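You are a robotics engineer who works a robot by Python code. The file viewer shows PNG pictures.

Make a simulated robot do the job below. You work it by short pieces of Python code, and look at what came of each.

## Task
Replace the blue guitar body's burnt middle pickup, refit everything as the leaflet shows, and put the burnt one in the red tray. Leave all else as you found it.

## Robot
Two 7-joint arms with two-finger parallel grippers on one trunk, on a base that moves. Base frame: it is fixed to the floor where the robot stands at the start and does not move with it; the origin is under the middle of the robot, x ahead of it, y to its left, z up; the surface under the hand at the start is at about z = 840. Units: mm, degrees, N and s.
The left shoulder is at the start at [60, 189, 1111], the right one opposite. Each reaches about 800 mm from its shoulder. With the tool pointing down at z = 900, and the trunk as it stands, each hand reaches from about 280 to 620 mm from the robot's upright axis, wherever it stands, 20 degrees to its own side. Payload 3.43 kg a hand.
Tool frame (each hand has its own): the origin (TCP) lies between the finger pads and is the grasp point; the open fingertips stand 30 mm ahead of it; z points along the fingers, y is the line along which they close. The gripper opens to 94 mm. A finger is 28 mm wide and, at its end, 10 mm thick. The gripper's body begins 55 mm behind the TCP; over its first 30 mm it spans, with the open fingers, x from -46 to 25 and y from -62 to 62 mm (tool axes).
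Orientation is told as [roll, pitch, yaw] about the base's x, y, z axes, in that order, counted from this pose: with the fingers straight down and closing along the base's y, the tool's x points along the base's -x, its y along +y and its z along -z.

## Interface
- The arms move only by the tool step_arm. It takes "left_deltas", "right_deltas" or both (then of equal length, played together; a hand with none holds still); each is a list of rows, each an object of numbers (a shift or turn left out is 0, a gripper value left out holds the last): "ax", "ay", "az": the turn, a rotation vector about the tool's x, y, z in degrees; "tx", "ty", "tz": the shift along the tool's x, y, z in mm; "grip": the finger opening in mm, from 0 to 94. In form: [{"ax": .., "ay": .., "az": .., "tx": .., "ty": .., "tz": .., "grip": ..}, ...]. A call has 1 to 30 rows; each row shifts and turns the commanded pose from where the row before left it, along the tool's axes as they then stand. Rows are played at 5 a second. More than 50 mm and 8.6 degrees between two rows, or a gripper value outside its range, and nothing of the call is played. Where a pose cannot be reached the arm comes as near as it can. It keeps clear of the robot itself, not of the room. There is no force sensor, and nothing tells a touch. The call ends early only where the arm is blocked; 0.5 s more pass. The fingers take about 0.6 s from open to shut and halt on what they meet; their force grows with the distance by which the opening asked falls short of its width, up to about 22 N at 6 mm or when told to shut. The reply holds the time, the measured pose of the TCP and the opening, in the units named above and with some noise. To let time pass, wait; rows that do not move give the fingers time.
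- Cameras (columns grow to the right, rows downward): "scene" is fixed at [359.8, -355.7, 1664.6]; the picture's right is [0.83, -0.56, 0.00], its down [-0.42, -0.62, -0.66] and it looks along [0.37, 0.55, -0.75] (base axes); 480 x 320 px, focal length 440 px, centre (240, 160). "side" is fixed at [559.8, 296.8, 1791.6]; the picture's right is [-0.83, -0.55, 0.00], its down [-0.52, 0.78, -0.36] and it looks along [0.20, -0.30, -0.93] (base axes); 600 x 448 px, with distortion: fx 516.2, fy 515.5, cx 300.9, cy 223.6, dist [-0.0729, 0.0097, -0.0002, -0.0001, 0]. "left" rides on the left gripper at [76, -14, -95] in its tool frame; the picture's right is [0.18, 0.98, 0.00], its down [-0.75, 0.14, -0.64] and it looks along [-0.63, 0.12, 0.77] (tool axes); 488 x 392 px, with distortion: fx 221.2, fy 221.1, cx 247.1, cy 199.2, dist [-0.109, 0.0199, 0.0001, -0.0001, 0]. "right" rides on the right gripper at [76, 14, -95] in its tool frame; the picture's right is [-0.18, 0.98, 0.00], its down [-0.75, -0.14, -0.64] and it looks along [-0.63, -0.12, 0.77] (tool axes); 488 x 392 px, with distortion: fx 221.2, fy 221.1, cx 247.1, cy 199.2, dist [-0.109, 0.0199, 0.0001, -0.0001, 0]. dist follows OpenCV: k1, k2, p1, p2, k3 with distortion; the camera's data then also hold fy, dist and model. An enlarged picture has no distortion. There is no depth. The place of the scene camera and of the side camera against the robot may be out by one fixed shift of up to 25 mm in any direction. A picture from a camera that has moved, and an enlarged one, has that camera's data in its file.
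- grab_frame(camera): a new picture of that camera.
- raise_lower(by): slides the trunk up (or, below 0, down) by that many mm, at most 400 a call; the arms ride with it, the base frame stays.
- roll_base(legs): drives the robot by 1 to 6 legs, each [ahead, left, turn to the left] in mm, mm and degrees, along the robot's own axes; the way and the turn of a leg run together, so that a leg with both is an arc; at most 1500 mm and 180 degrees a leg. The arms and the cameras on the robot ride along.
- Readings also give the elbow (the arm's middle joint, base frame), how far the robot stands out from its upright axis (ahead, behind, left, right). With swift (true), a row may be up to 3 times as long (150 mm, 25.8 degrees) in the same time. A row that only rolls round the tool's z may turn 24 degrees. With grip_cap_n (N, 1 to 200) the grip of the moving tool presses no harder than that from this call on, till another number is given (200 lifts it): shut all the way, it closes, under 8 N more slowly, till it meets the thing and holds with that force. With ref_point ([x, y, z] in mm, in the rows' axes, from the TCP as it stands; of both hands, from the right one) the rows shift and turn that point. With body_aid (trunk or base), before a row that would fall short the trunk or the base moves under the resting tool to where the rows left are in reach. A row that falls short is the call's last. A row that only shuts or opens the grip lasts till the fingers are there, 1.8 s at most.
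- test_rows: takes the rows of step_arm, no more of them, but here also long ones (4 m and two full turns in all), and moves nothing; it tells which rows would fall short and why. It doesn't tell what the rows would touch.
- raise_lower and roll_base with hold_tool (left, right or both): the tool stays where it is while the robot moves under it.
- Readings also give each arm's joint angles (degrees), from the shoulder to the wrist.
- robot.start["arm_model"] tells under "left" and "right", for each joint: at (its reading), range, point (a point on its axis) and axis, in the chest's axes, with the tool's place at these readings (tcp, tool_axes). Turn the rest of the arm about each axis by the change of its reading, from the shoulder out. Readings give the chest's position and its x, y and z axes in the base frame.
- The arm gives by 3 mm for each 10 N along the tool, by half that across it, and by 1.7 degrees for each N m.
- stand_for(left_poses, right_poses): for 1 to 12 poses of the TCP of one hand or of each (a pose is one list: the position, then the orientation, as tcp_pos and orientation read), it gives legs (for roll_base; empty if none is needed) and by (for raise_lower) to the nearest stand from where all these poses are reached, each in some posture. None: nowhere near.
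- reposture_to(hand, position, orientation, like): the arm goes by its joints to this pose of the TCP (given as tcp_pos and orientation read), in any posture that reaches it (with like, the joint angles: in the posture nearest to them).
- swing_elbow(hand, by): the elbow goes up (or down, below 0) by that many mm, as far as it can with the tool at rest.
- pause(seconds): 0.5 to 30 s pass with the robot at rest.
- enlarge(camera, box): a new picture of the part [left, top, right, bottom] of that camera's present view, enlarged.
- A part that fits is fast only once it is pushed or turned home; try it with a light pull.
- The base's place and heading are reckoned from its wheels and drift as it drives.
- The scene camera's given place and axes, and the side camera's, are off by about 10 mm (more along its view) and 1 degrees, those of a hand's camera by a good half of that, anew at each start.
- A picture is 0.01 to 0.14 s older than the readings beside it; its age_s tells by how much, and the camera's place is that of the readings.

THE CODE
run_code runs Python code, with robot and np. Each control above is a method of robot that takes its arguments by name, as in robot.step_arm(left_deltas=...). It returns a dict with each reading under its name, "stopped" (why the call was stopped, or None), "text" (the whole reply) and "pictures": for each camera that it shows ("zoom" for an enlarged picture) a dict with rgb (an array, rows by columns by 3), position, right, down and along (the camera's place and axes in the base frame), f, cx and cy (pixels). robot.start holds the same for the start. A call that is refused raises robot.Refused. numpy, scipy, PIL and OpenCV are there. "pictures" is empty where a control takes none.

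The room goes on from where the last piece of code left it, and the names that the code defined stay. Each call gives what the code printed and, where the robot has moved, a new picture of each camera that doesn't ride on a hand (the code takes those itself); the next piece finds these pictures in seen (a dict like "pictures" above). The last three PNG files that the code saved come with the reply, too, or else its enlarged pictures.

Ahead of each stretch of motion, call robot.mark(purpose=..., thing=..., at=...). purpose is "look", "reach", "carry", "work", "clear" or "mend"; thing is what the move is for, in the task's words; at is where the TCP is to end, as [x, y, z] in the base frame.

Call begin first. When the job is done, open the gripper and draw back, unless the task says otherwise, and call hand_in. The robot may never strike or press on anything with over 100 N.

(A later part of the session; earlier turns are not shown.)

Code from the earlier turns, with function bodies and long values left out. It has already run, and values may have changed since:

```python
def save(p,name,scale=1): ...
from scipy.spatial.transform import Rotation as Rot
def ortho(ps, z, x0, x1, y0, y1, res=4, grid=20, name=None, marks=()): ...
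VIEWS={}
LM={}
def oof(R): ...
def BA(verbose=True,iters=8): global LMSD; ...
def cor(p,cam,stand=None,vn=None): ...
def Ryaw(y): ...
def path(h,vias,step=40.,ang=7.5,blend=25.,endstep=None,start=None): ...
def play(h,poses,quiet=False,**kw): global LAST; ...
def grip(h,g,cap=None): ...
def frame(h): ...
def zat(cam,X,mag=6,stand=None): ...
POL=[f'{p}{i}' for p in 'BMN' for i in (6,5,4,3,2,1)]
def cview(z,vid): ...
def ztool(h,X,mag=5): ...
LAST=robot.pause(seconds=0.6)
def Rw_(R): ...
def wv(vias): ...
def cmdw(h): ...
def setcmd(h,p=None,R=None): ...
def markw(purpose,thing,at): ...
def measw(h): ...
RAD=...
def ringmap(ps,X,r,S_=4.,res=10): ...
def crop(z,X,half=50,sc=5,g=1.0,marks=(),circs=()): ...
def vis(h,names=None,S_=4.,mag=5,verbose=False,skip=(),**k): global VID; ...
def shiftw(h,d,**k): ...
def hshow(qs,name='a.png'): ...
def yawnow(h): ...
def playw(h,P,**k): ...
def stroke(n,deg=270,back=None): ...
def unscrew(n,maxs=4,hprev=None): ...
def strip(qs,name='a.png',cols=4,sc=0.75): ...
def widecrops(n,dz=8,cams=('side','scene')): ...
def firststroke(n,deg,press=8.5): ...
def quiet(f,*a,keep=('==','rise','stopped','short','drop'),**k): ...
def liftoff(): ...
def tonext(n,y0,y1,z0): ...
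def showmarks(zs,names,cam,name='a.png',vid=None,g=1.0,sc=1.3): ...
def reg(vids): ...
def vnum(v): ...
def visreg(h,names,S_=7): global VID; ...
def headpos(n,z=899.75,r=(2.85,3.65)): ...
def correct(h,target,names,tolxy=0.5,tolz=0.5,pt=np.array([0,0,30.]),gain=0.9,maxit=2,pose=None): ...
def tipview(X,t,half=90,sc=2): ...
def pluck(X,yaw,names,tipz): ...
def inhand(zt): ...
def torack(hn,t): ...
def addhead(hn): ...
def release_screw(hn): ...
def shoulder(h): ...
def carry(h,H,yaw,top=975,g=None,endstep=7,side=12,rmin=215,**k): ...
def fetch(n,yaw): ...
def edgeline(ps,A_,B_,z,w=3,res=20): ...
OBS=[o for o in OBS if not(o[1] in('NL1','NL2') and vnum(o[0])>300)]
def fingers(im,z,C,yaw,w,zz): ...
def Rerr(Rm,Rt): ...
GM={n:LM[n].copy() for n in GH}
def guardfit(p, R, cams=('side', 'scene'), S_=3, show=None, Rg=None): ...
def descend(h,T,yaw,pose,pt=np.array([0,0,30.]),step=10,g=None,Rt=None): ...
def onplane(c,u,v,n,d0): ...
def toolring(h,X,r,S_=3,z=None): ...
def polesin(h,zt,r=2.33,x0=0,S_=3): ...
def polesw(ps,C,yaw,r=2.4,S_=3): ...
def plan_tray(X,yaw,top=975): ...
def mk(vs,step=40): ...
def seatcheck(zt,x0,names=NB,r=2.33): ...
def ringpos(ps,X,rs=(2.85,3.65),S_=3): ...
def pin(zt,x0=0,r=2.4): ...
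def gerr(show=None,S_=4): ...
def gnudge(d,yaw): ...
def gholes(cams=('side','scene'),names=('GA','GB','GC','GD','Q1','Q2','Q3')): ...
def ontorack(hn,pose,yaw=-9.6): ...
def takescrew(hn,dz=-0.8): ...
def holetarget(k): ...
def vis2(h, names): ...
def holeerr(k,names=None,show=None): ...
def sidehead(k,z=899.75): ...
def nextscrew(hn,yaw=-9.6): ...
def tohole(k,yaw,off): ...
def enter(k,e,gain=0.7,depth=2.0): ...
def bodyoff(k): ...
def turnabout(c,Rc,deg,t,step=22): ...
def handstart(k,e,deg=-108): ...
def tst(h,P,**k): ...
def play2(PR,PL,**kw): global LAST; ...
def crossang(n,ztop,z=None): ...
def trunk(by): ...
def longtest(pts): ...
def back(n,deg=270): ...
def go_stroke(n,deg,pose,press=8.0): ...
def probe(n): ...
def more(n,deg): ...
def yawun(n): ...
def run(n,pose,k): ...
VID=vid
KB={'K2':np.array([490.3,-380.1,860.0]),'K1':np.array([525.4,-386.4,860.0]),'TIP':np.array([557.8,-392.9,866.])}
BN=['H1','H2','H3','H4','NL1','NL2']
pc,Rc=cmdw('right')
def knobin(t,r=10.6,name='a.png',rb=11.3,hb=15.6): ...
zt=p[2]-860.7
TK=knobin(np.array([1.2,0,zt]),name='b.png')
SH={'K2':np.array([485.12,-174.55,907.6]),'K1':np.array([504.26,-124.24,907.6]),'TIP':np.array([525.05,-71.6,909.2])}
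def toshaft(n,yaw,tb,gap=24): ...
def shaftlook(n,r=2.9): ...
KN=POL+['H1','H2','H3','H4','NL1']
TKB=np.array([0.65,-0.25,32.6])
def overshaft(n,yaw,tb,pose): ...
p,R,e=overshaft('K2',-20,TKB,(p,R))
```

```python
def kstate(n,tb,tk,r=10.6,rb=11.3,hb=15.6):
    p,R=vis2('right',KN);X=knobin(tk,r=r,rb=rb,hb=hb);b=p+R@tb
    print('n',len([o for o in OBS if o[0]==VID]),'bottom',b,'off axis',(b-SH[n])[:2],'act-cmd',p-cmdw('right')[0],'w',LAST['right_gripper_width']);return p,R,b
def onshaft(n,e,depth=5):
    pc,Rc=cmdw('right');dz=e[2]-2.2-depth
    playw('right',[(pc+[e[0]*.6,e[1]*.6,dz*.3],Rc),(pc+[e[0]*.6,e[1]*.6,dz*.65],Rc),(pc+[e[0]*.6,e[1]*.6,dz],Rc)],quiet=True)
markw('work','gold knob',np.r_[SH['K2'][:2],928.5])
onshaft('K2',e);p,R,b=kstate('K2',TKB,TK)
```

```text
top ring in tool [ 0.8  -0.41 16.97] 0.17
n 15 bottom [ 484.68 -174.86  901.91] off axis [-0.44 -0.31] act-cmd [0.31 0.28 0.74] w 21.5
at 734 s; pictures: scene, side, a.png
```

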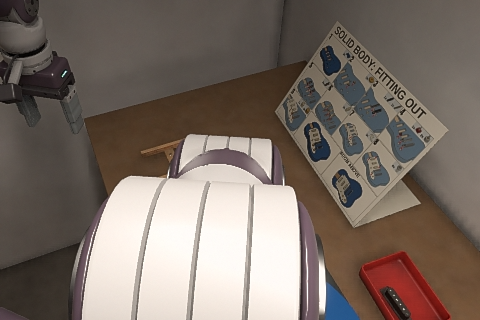

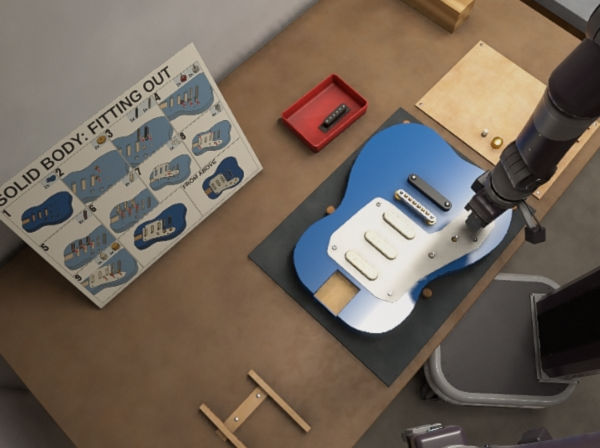

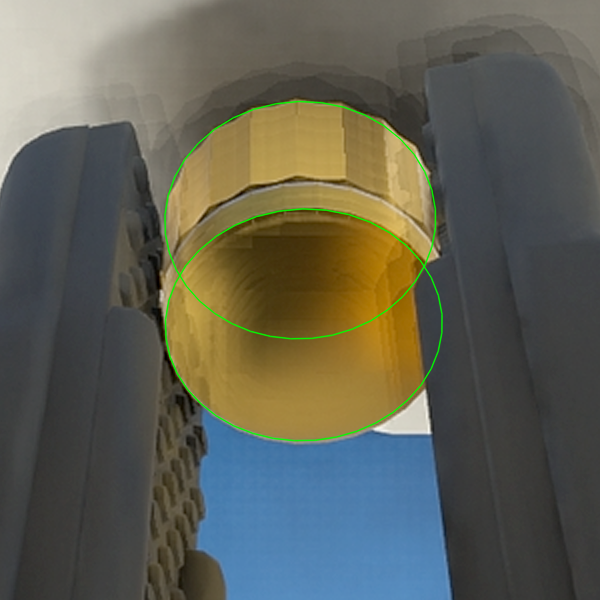

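```python
def presshome(b,zseat,press=7.5):
    pc,Rc=cmdw('right');dz=zseat-b[2]
    playw('right',[(pc+[0,0,dz*.6],Rc),(pc+[0,0,dz-1.5],Rc),(pc+[0,0,dz-press*.65],Rc),(pc+[0,0,dz-press],Rc),(pc+[0,0,dz-press],Rc)],quiet=True)
presshome(b,895.9);p,R,b=kstate('K2',TKB,TK);print('top ring z',(p+R@TK)[2],'originally 911.5')
```

```text
top ring in tool [-1.68 -0.45 16.97] 0.16
n 9 bottom [ 485.19 -174.06  892.86] off axis [0.07 0.49] act-cmd [0.77 1.08 5.21] w 21.6
top ring z 908.4995528585307 originally 911.5
at 735 s; pictures: scene, side, a.png
```

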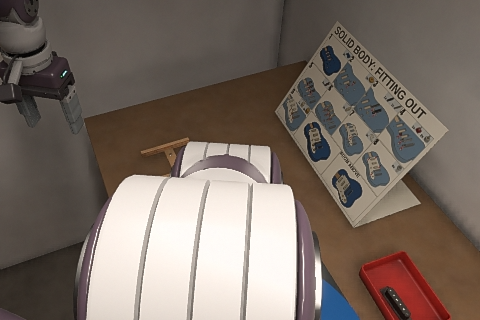

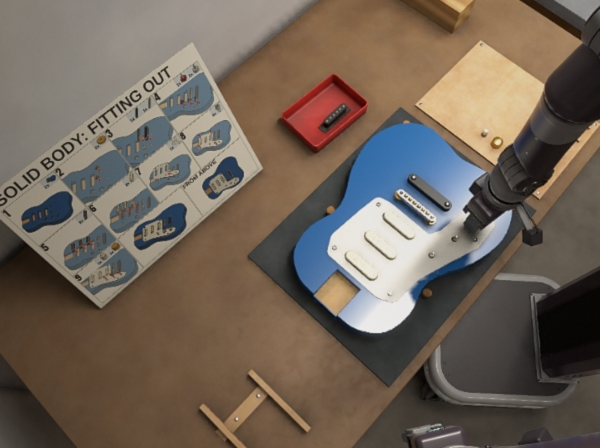

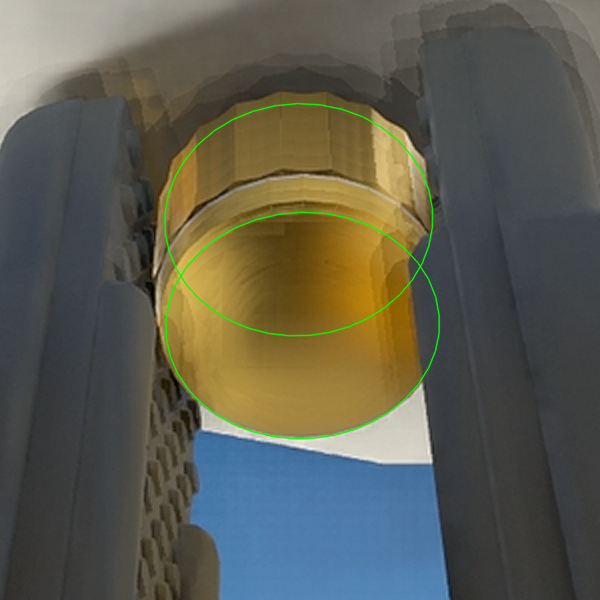

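```python
def knobz(n,r=10.6,zs=np.arange(909,915.1,0.5),rb=11.3):
    X=np.r_[SH[n][:2],911.5];z=cview(zat('right',X,4),VID);out=[]
    for zz in zs:
        X[2]=zz;m,ax=ringmap([z],X,r,1.0);c=len(ax)//2;out.append(m[c-3:c+4,c-3:c+4].max())
    print(dict(zip(zs.tolist(),np.round(out,2).tolist())));X[2]=911.5
    return crop(z,X-[0,0,5],half=150,sc=2,g=.75,circs=[(X,r),(X-[0,0,15.6],rb)])
q1=knobz('K2');p1=p.copy()
pc,Rc=cmdw('right');playw('right',[(pc+[0,0,4],Rc),(pc+[0,0,6.8],Rc)],quiet=True)
p,R=vis2('right',KN);print('rose %.2f'%(p[2]-p1[2]),'act-cmd',p-cmdw('right')[0]);q2=knobz('K2');hshow([q1,q2])
```

```text
{909.0: 0.06, 909.5: 0.07, 910.0: 0.09, 910.5: 0.14, 911.0: 0.18, 911.5: 0.15, 912.0: 0.12, 912.5: 0.12, 913.0: 0.09, 913.5: 0.06, 914.0: 0.03, 914.5: 0.02, 915.0: 0.02}
rose 0.84 act-cmd [ 1.02  1.06 -0.76]
{909.0: 0.07, 909.5: 0.06, 910.0: 0.06, 910.5: 0.06, 911.0: 0.09, 911.5: 0.13, 912.0: 0.17, 912.5: 0.14, 913.0: 0.13, 913.5: 0.1, 914.0: 0.08, 914.5: 0.05, 915.0: 0.04}
at 735 s; pictures: scene, side, a.png
```

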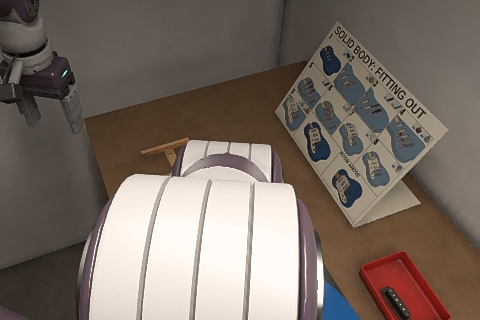

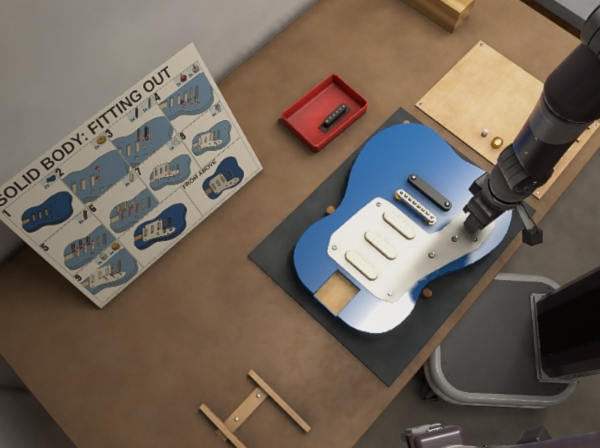

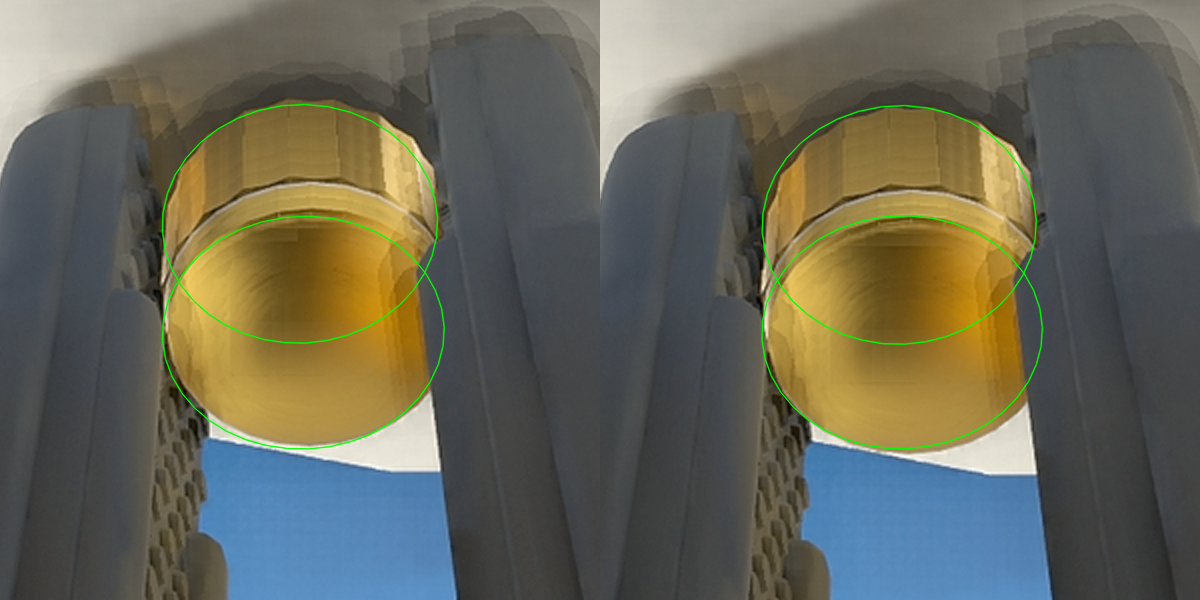

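```python
p2=p.copy();pc,Rc=cmdw('right');playw('right',[(pc+[0,0,2.0],Rc)],quiet=True)
p,R=vis2('right',KN);print('rose %.2f'%(p[2]-p2[2]),'act-cmd',p-cmdw('right')[0]);q3=knobz('K2');hshow([q2,q3])
```

```text
rose 4.88 act-cmd [-0.1   0.73  2.12]
{909.0: 0.06, 909.5: 0.07, 910.0: 0.09, 910.5: 0.09, 911.0: 0.09, 911.5: 0.09, 912.0: 0.08, 912.5: 0.04, 913.0: 0.04, 913.5: 0.04, 914.0: 0.05, 914.5: 0.09, 915.0: 0.1}
at 736 s; pictures: scene, side, a.png
```

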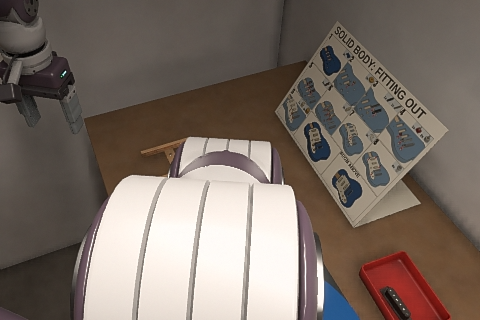

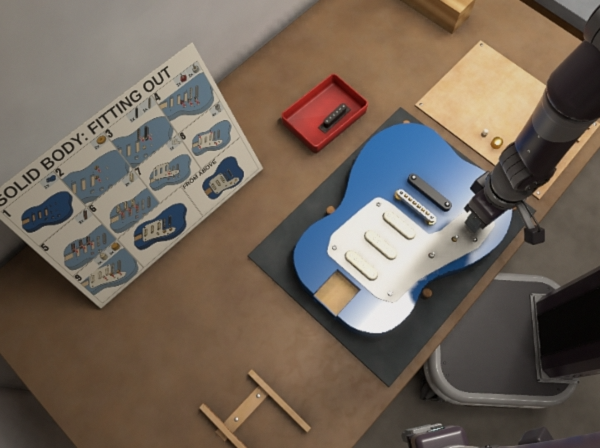

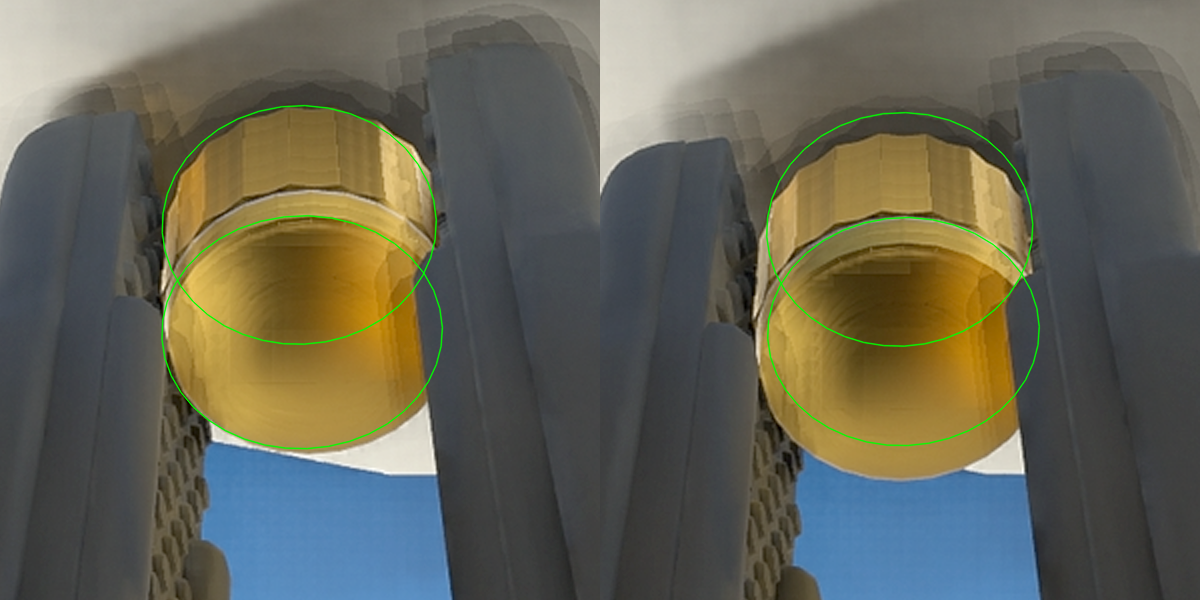

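```python
markw('mend','gold knob',np.r_[SH['K2'][:2],925.5])
pc,Rc=cmdw('right')
playw('right',[(pc+[0,0,-3.5],Rc),(pc+[0,0,-7],Rc),(pc+[0,0,-9.8],Rc),(pc+[0,0,-9.8],Rc)],quiet=True)
p,R=vis2('right',KN);print(p,p1,'act-cmd',p-cmdw('right')[0]);q4=knobz('K2');hshow([q1,q4])
```

```text
[ 485.72 -174.19  925.52] [ 485.84 -174.02  925.47] act-cmd [0.66 0.92 6.26]
{909.0: 0.06, 909.5: 0.06, 910.0: 0.1, 910.5: 0.15, 911.0: 0.17, 911.5: 0.18, 912.0: 0.11, 912.5: 0.1, 913.0: 0.09, 913.5: 0.05, 914.0: 0.04, 914.5: 0.04, 915.0: 0.03}
at 737 s; pictures: scene, side, a.png
```

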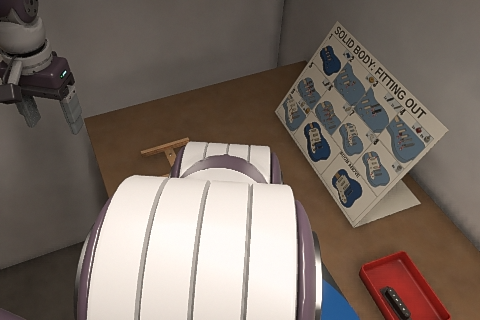

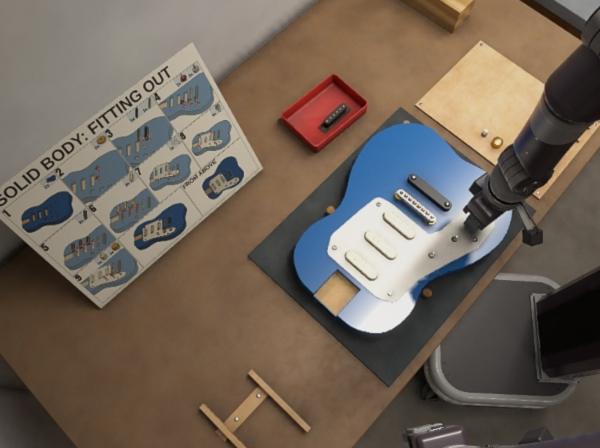

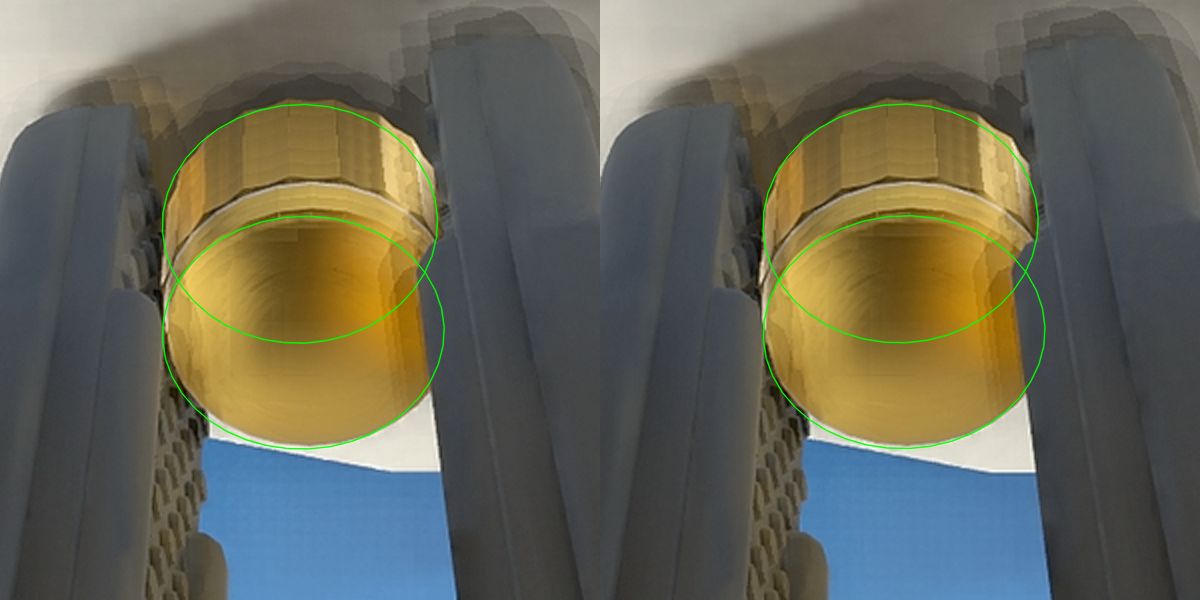

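```python
def softpull(n,relief,cap=4,up=6):
    markw('work','gold knob' if n!='TIP' else 'switch tip',cmdw('right')[0]+[0,0,relief+up])
    pc,Rc=cmdw('right');playw('right',[(pc+[0,0,relief],Rc)],quiet=True);pc=pc+[0,0,relief]
    playw('right',[(pc,Rc,0),(pc,Rc,0),(pc+[0,0,up/2],Rc,0),(pc+[0,0,up],Rc,0)],quiet=True,grip_cap_n=cap)
    p,R=vis2('right',KN);print(p,'act-cmd',p-cmdw('right')[0],'w',LAST['right_gripper_width']);return p,R
p,R=softpull('K2',4.3);q5=knobz('K2',zs=np.arange(909,919.1,0.5));hshow([q4,q5])
```

```text
[ 485.36 -174.93  930.63] act-cmd [0.3  0.17 1.07] w 21.7
{909.0: 0.09, 909.5: 0.07, 910.0: 0.06, 910.5: 0.06, 911.0: 0.06, 911.5: 0.12, 912.0: 0.16, 912.5: 0.21, 913.0: 0.12, 913.5: 0.1, 914.0: 0.09, 914.5: 0.07, 915.0: 0.04, 915.5: 0.03, 916.0: 0.03, 916.5: 0.02, 917.0: 0.01, 917.5: 0.01, 918.0: 0.01, 918.5: 0.01, 919.0: 0.01}
at 739 s; pictures: scene, side, a.png
```

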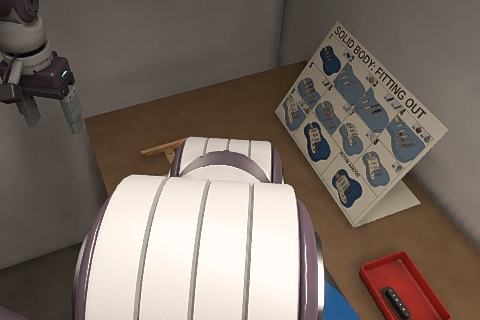

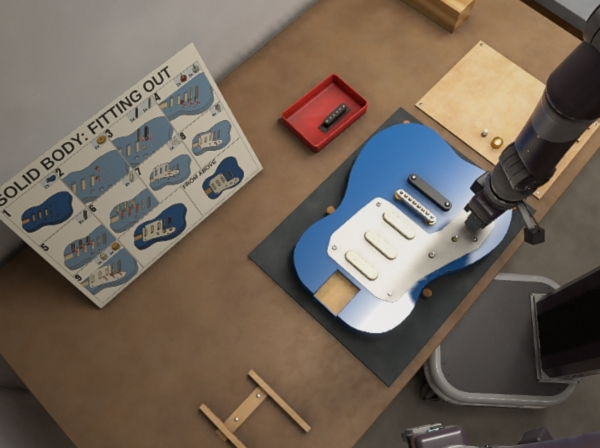

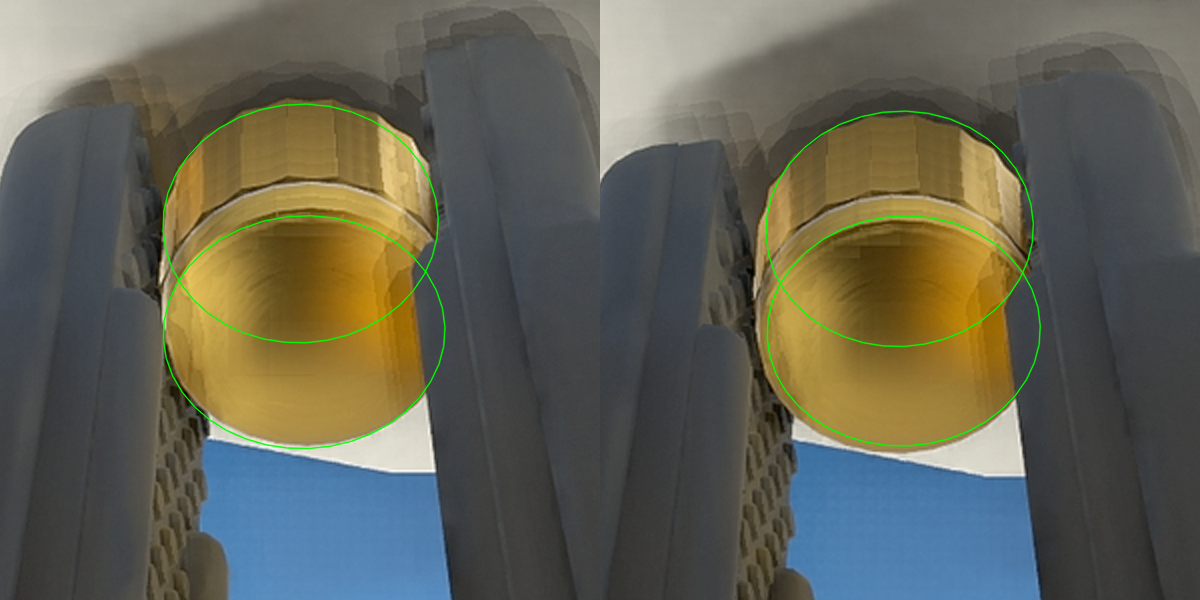

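```python
pc,Rc=cmdw('right');off=pc-p
playw('right',[(pc,Rc,28),(pc+[0,0,9],Rc,28),(pc+[0,0,18],Rc,28)],quiet=True,grip_cap_n=200)
p,R=vis2('right',KN);print(p);q6=knobz('K2',zs=np.arange(909.5,914,0.25))
print([(k,v['cam'],len(v['ps']) if 'ps' in v else list(v.keys())) for k,v in VIEWS.items() if v['cam']=='side'])
save(q6,'a.png')
```

```text
[ 484.21 -174.85  949.04]
{909.5: 0.09, 909.75: 0.1, 910.0: 0.11, 910.25: 0.11, 910.5: 0.14, 910.75: 0.17, 911.0: 0.2, 911.25: 0.24, 911.5: 0.26, 911.75: 0.27, 912.0: 0.28, 912.25: 0.3, 912.5: 0.25, 912.75: 0.19, 913.0: 0.15, 913.25: 0.12, 913.5: 0.11, 913.75: 0.1}
[('side0', 'side', 13), ('side1', 'side', 9), ('side2', 'side', 9), ('side3', 'side', 9)]
at 740 s; pictures: scene, side, a.png
```

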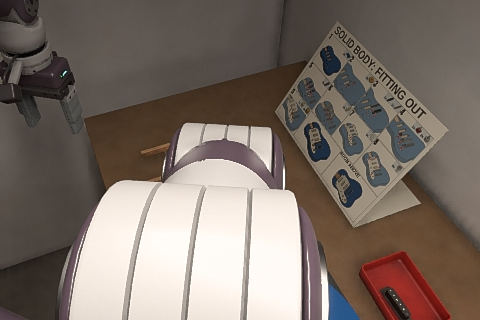

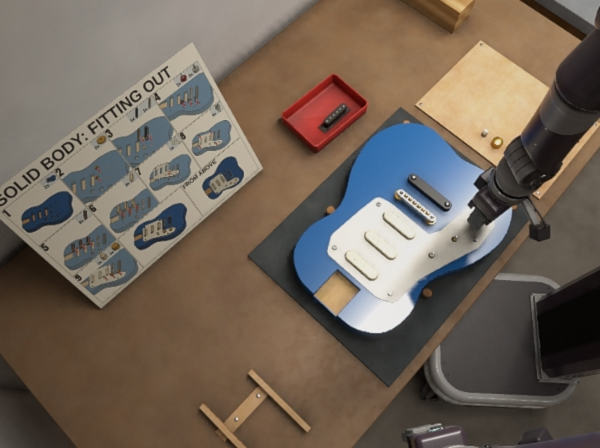

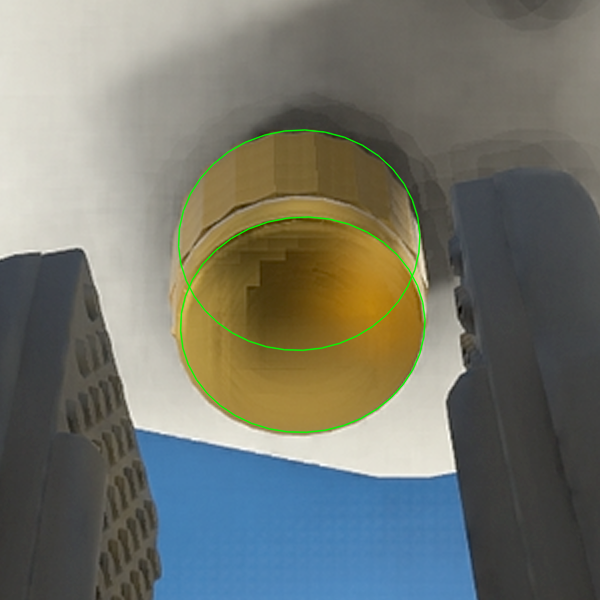

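```python
def toppress(n,ztop,p,press=9):
    markw('work','gold knob' if n!='TIP' else 'switch tip',np.r_[SH[n][:2],ztop+31.2])
    pc,Rc=cmdw('right');e=np.r_[SH[n][:2],ztop+31.2]-p;a=pc+[e[0]*.7,e[1]*.7,0]
    playw('right',[(a,Rc,2),(a+[0,0,e[2]-0.5],Rc,2),(a+[0,0,e[2]-press*.6],Rc,2),(a+[0,0,e[2]-press],Rc,2),(a+[0,0,e[2]-press],Rc,2)],quiet=True)
    p,R=vis2('right',KN);print('pressed: tcp',p,'top %.2f'%(p[2]-31.2),'act-cmd',p-cmdw('right')[0]);return p,R
def topart(n,yaw,g,hz,name):
    X=KB[n];H=np.r_[X[:2],hz]+[0.5,0,-1];markw('reach',name,np.r_[X[:2],878.5]);pc=cmdw('right')[0];y0=yawnow('right')
    v1=pc+(H-pc)*0.08;v1[2]=962;v2=pc+(H-pc)*0.72;v2[2]=950;v3=pc+(H-pc)*0.97;v3[2]=hz+20
    P=path('right',wv([(pc+[0,0,16],y0),(v1,y0,10),(v2,y0+(yaw-y0)*.7,g),(v3,yaw,g),(H,yaw,g)]),blend=25,endstep=7)
    if not tst('right',P): raise RuntimeError('reach')
    play('right',P);return vis2('right',BN)
SH['K2'][:2]=[485.15,-174.85]
p,R=toppress('K2',911.8,p);q7=knobz('K2',zs=np.arange(909.5,914,0.25))
p,R=topart('K1',18,34,906,'gold knob');print(p,oof(R),len([o for o in OBS if o[0]==VID]))
old=[cor(z,'side') for z in VIEWS['side0']['ps']]
def compare(X,h=16,z=905):
    new=[cor(zat('side',X,6),'side')];a=ortho(old,z,X[0]-h,X[0]+h,X[1]-h,X[1]+h,12,grid=0)[:24*h-1,:24*h-1];b=ortho(new,z,X[0]-h,X[0]+h,X[1]-h,X[1]+h,12,grid=0)[:24*h-1,:24*h-1]
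    return np.hstack([a,b,np.dstack([a[...,1],b[...,1],b[...,1]])])
save(compare(np.r_[SH['K2'][:2],905],20),'a.png')
X=KB['K1'];z=cview(zat('right',X,5),VID);print(ringpos([z],X,(10.6,),3));save(crop(z,X,half=140,sc=2,circs=[(X,10.6),(X-[0,0,15.6],11.3)]),'b.png')
```

```text
pressed: tcp [ 484.79 -174.45  944.  ] top 912.80 act-cmd [-0.93  0.65 11.48]
{909.5: 0.02, 909.75: 0.02, 910.0: 0.02, 910.25: 0.02, 910.5: 0.02, 910.75: 0.02, 911.0: 0.02, 911.25: 0.02, 911.5: 0.01, 911.75: 0.01, 912.0: 0.01, 912.25: 0.01, 912.5: 0.01, 912.75: 0.01, 913.0: 0.01, 913.25: 0.01, 913.5: 0.01, 913.75: 0.01}
9 every row is in reach
t 744.5 right pos [ 521.7 -393.4  905.8] err [ 2.68 -0.06  0.8 ] ori [0.0, 0.0, 16.6] cmd [ 0.    0.   16.66] w 33.6 q [34.5, 47.6, 77.0, 70.0, 0.0, -14.7, -22.5]

Traceback (most recent call last):
  File "code71", line 6, in quiet
    with contextlib.redirect_stdout(b): r=f(*a,**k)
                                          ~^^^^^^^^
  File "code51", line 13, in vis
    look(vid,h,names,mag=mag)
    ~~~~^^^^^^^^^^^^^^^^^^^^^
  File "code20", line 20, in look
    addview(vid,cam,ps);VIEWS[vid]['full']=f;return ps
    ~~~~~~~^^^^^^^^^^^^
  File "code13", line 7, in addview
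    VIEWS[vid]=dict(cam=cam,pos=np.array(ps[0]['position'],float),R=orthoR(camR(ps[0])),Rraw=camR(ps[0]),stand=STAND if stand is None else stand,ps=ps)
                                         ~~^^^
IndexError: list index out of range
at 745 s; pictures: scene, side, 4359_zoom.png, 4360_zoom.png, 4362_zoom.png
```

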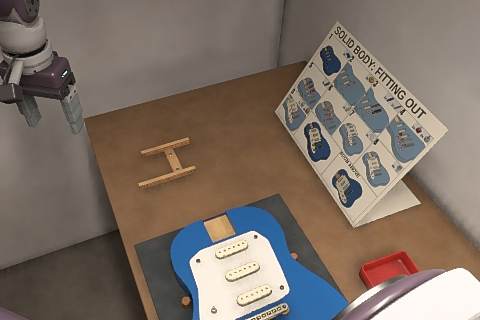

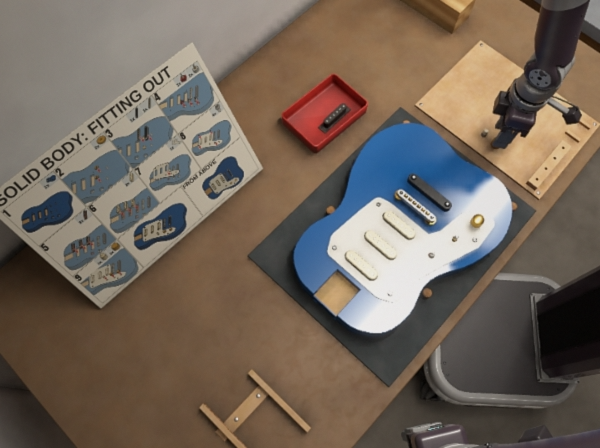

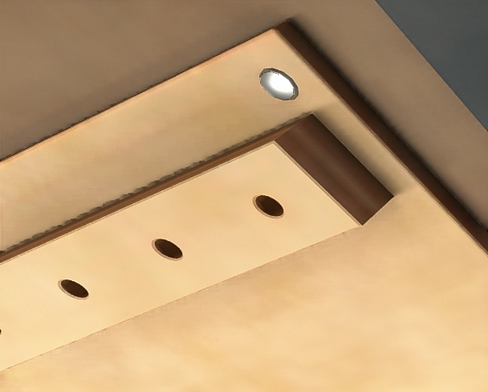

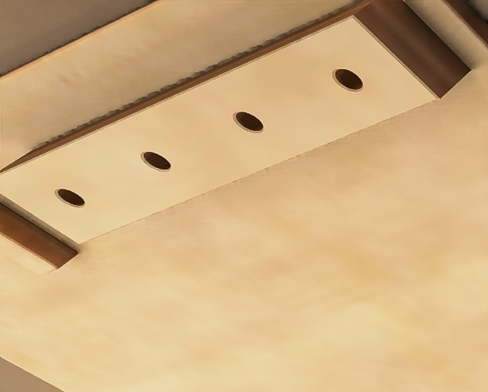

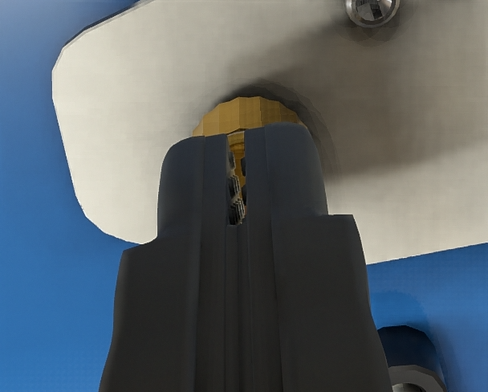

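```python
old=[cor(z,'side') for z in VIEWS['side0']['ps']]
def compare(X,h=16,z=905):
    new=[cor(zat('side',X,6),'side')];a=ortho(old,z,X[0]-h,X[0]+h,X[1]-h,X[1]+h,12,grid=0)[:24*h-1,:24*h-1];b=ortho(new,z,X[0]-h,X[0]+h,X[1]-h,X[1]+h,12,grid=0)[:24*h-1,:24*h-1]
    return np.hstack([a,b,np.dstack([a[...,1],b[...,1],b[...,1]])])
save(compare(np.r_[SH['K2'][:2],905],20),'b.png')
pm,Rm=measw('right');t=Rm.T@(KB['K1']-pm);print(pm,t);X=knobin(t)
```

```text
[ 528.29 -385.84  906.05] [ 3.    0.77 45.35]
top ring in tool [ 1.2   0.74 45.35] 0.19
at 745 s; pictures: b.png, a.png
```

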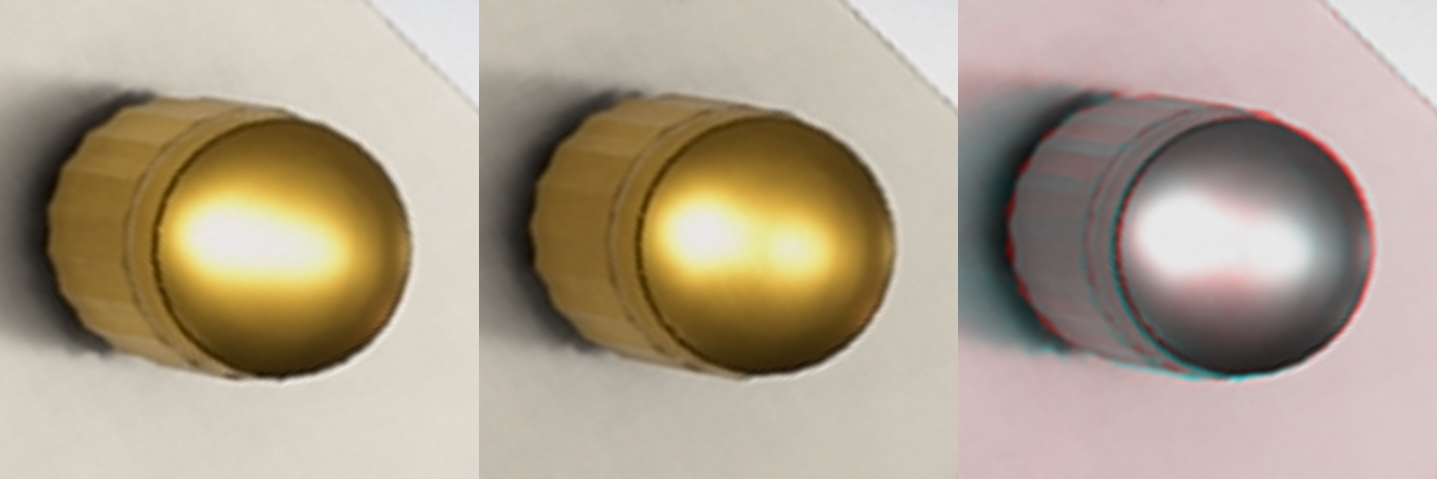

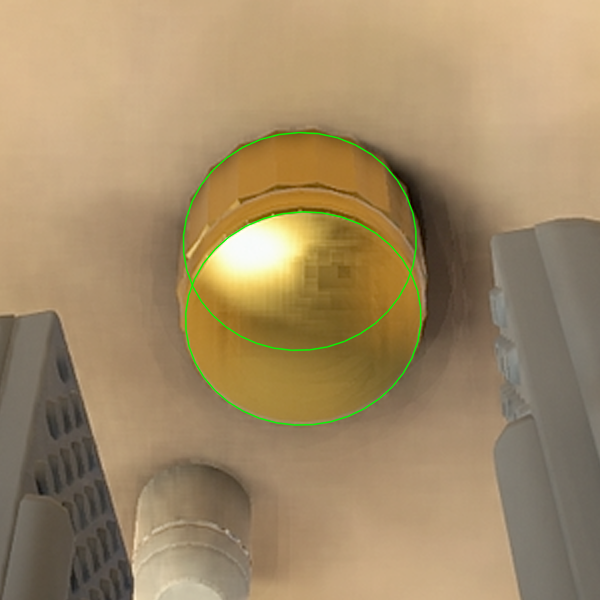

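```python
Xw=pm+Rm@(X+[0.4,0,0]);descend('right',Xw,18,(pm,Rm),pt=np.array([0,0,17.8]),g=31)
pm,Rm=measw('right');print(pm,oof(Rm));X=knobin(np.array([0,0,pm[2]-860.7]))
```

```text
[ 524.53 -384.4   878.26] [ 0.04  0.2  17.92]
top ring in tool [-1.79 -1.35 17.56] 0.21
at 746 s; pictures: scene, side, a.png
```

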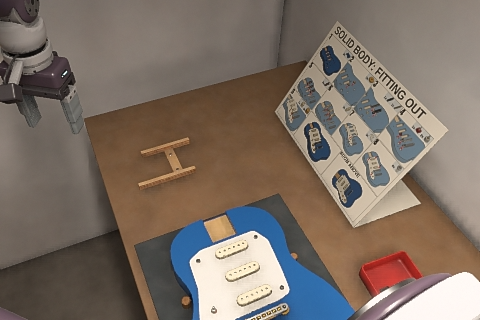

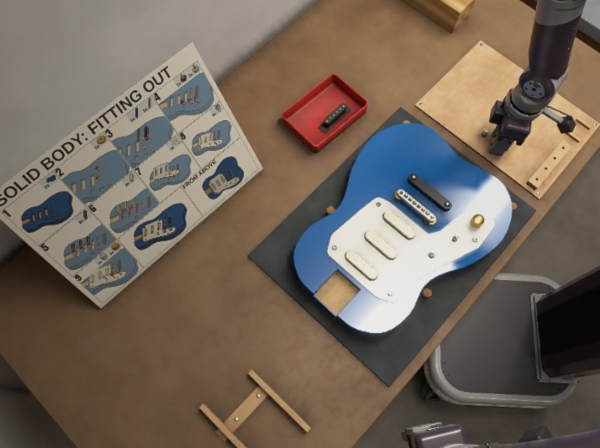

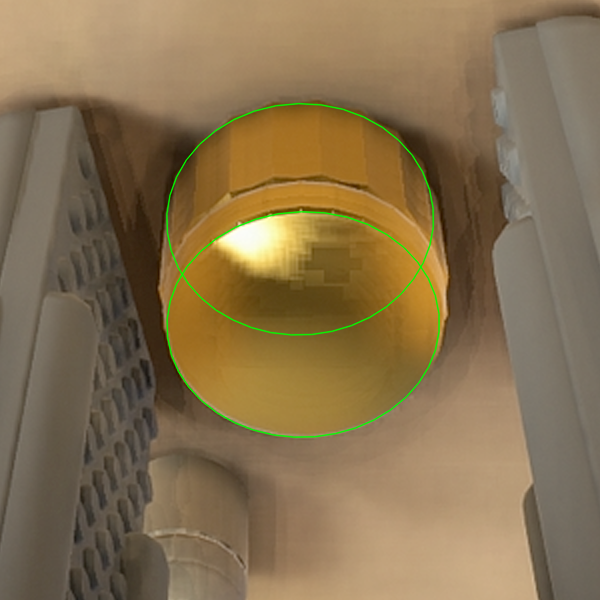

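```python
pc,Rc=cmdw('right');d=Rm@[-1.0,-1.0,0]
playw('right',[(pc+d,Rc,0)],quiet=True);pm,Rm=measw('right');print(pm,LAST['right_gripper_width'])
TK=knobin(np.array([-0.8,0,pm[2]-860.7]),name='b.png');TKB=TK+[0.15,0,15.6]
SH['K1'][:2]=[504.4,-124.4]
toshaft('K1',25,TKB,gap=14)
p,R=vis2('right',KN);print(len([o for o in OBS if o[0]==VID]),p+R@TKB,SH['K1'],LAST['right_joint angles'])
TK=knobin(TK,name='b.png');TKB=TK+[0.15,0,15.6]
X=p+R@TK;hshow([crop(cor(zat('side',X,6),'side'),X-[0,0,12],half=80,sc=4,g=.7,circs=[(X,10.6),(X-[0,0,15.6],11.3),(SH['K1'],2.9)])])
```

```text
[ 526.62 -384.65  877.8 ] 21.7
top ring in tool [-1.36 -0.38 17.1 ] 0.17
10 every row is in reach
t 749.4 right pos [ 505.7 -128.8  953.4] err [2.12 2.57 0.1 ] ori [-0.1, 0.2, 23.3] cmd [ 0.    0.   23.66] w 21.7 q [-25.4, 48.3, 54.5, 77.3, 7.1, -0.1, 23.4]
4 [ 506.25 -122.74  920.37] [ 504.4 -124.4  907.6] [-25.4, 48.3, 54.5, 77.3, 7.1, -0.1, 23.4]
top ring in tool [-1.52 -0.25 17.1 ] 0.18
at 749 s; pictures: scene, side, b.png, a.png
```

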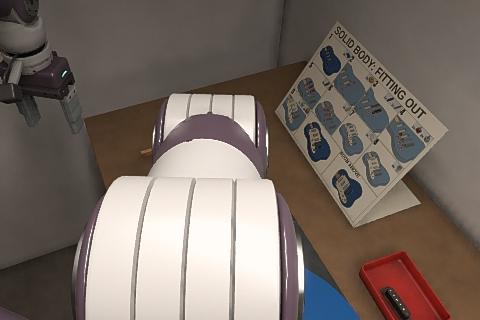

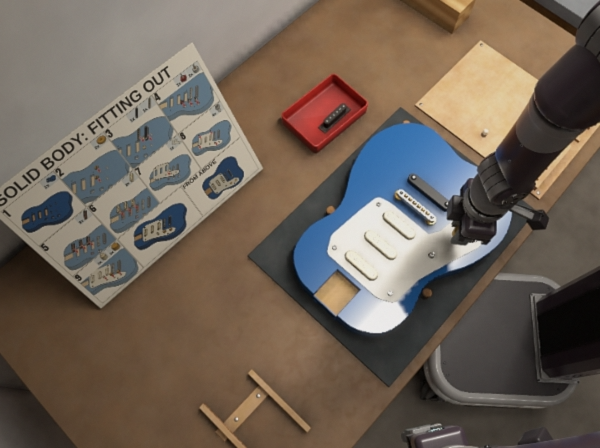

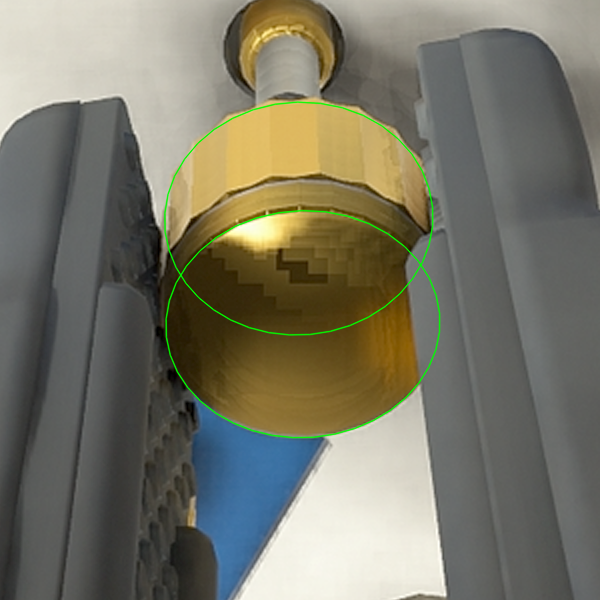

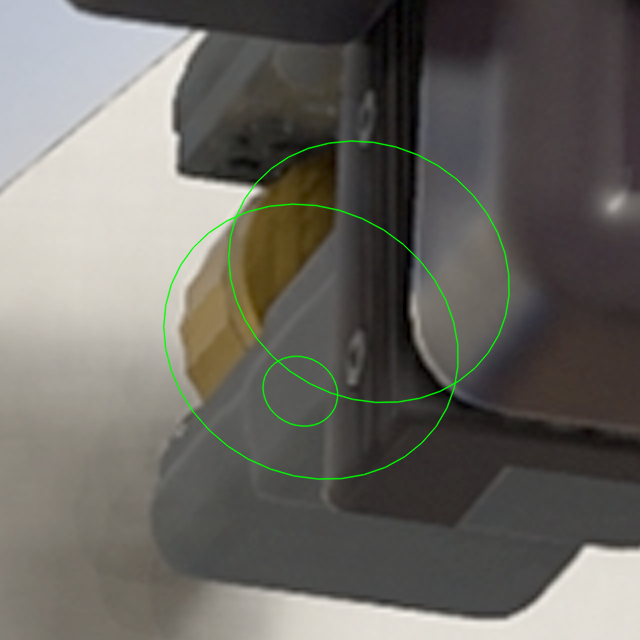

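```python
RAD['K2']=10.6;LM['K2']=np.array([485.45,-175.1,911.7]);LMSD.setdefault('K2',np.zeros(3))
for n in('Q1','Q3'): LM[n]=GM[n]+[0.45,0.1,0]
KN=POL+['SA','SB','SC','SD','K2','Q1','Q3','H1','H2','H3','H4','NL1']
p,R=vis('right',KN,verbose=True,loc=1.3);print(p+R@TKB,SH['K1']);save(frame('right'),'c.png',1.5)
X=p+R@TK;zh=cview(zat('right',SH['K1']-[0,0,8],6),VID)
hshow([crop(cor(zat('side',X,6),'side'),X-[0,0,12],half=80,sc=4,g=.7,circs=[(X,10.6),(X-[0,0,15.6],11.3)]),crop(zh,SH['K1']-[0,0,8],half=80,sc=4,g=.8,circs=[(SH['K1']-[0,0,1],2.9),(LM['Q1'],5.8)])])
```

```text
B6(0.79,0.38|0.29) B5(0.78,0.42|0.31) B4(0.77,0.44|0.29) B3(0.73,0.43|0.29) SC(1.27,1.02|0.19) SD(1.14,0.40|0.25) K2(1.07,0.32|0.30) Q1(0.95,0.42|0.25) 
r492 8 rms 0.43 vn [ 0.5  -0.88 -0.83 -0.04 -0.2  -0.09] tool [ 504.3  -122.82  953.42] [-0.27  0.08 24.76]
[ 505.67 -122.64  920.72] [ 504.4 -124.4  907.6]
at 749 s; pictures: c.png, a.png
```

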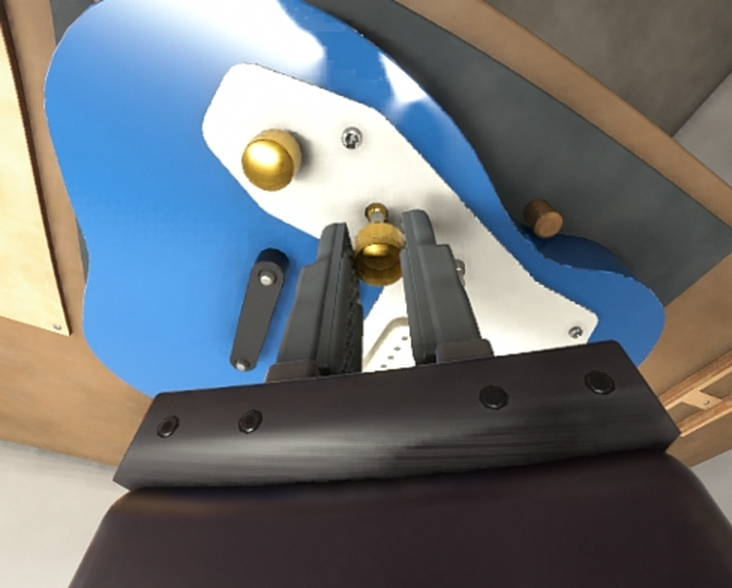

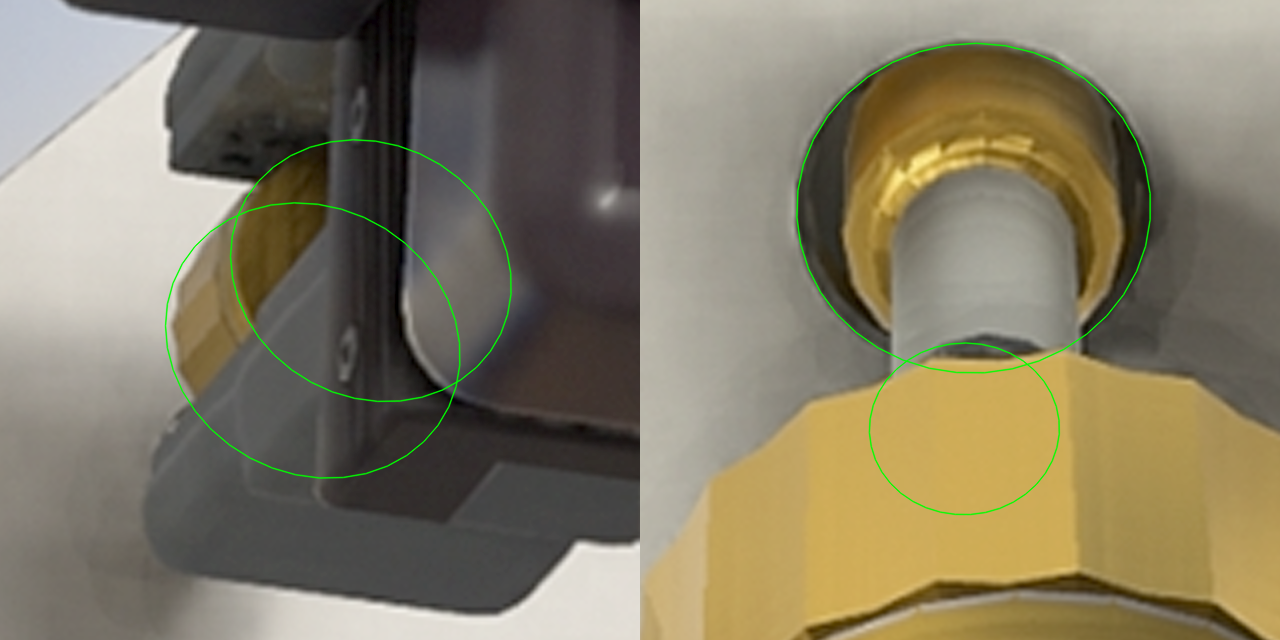

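```python
SH['K1'][:2]=[503.9,-123.9];TKB=TKB+[0.25,0,0]
p,R,e=overshaft('K1',25,TKB,(p,R))
markw('work','gold knob',np.r_[SH['K1'][:2],928.5])
onshaft('K1',e);p,R,b=kstate('K1',TKB,TK)
```

```text
n 4 err [ 0.37  0.8  -0.98] [-0.03 -0.13 25.02] act-cmd [-0.29  0.93  1.1 ]
top ring in tool [-1.4  -0.28 17.1 ] 0.19
n 3 bottom [ 503.12 -124.93  902.45] off axis [-0.78 -1.03] act-cmd [-0.94  0.24  0.94] w 21.7
at 751 s; pictures: scene, side, a.png
```

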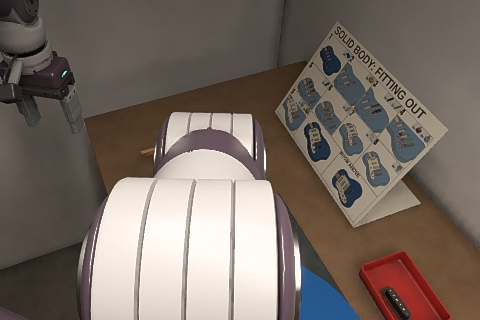

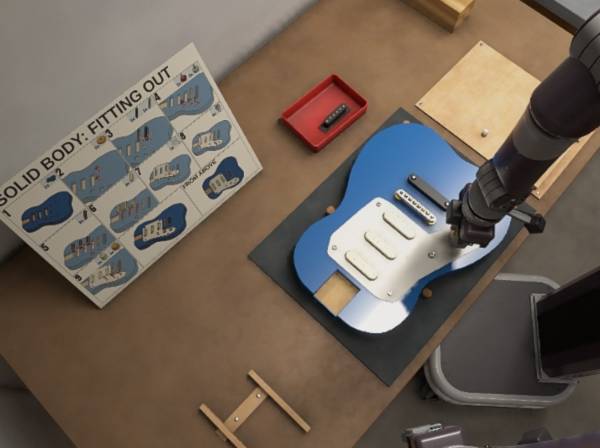

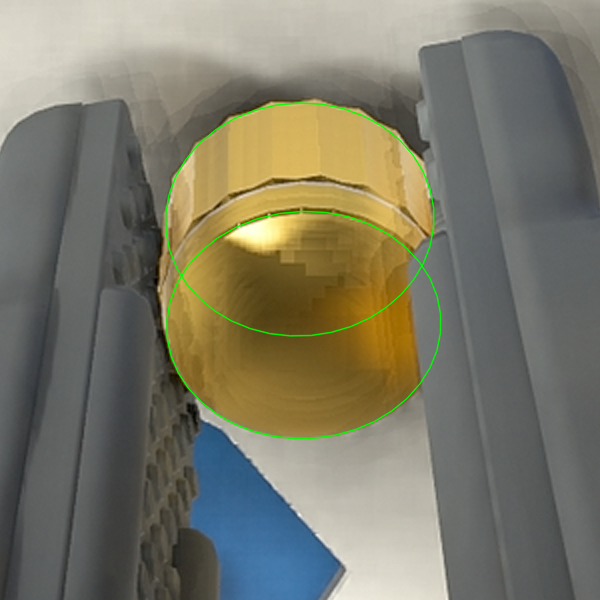

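```python
pc,Rc=cmdw('right');dz=895.7-b[2];a=pc+[0.6,0.7,0]
playw('right',[(a+[0,0,dz*.5],Rc),(a+[0,0,dz-1],Rc),(a+[0,0,dz-5.3],Rc),(a+[0,0,dz-5.3],Rc)],quiet=True)
p,R,b=kstate('K1',TKB,TK);q1=knobz('K1');save(q1,'b.png')
```

```text
top ring in tool [-1.4  -0.34 17.1 ] 0.19
n 2 bottom [ 504.87 -124.17  894.56] off axis [ 0.97 -0.27] act-cmd [0.29 0.33 5.11] w 21.7
{909.0: 0.09, 909.5: 0.09, 910.0: 0.09, 910.5: 0.09, 911.0: 0.1, 911.5: 0.18, 912.0: 0.17, 912.5: 0.14, 913.0: 0.11, 913.5: 0.1, 914.0: 0.08, 914.5: 0.08, 915.0: 0.06}
at 752 s; pictures: scene, side, a.png, b.png
```

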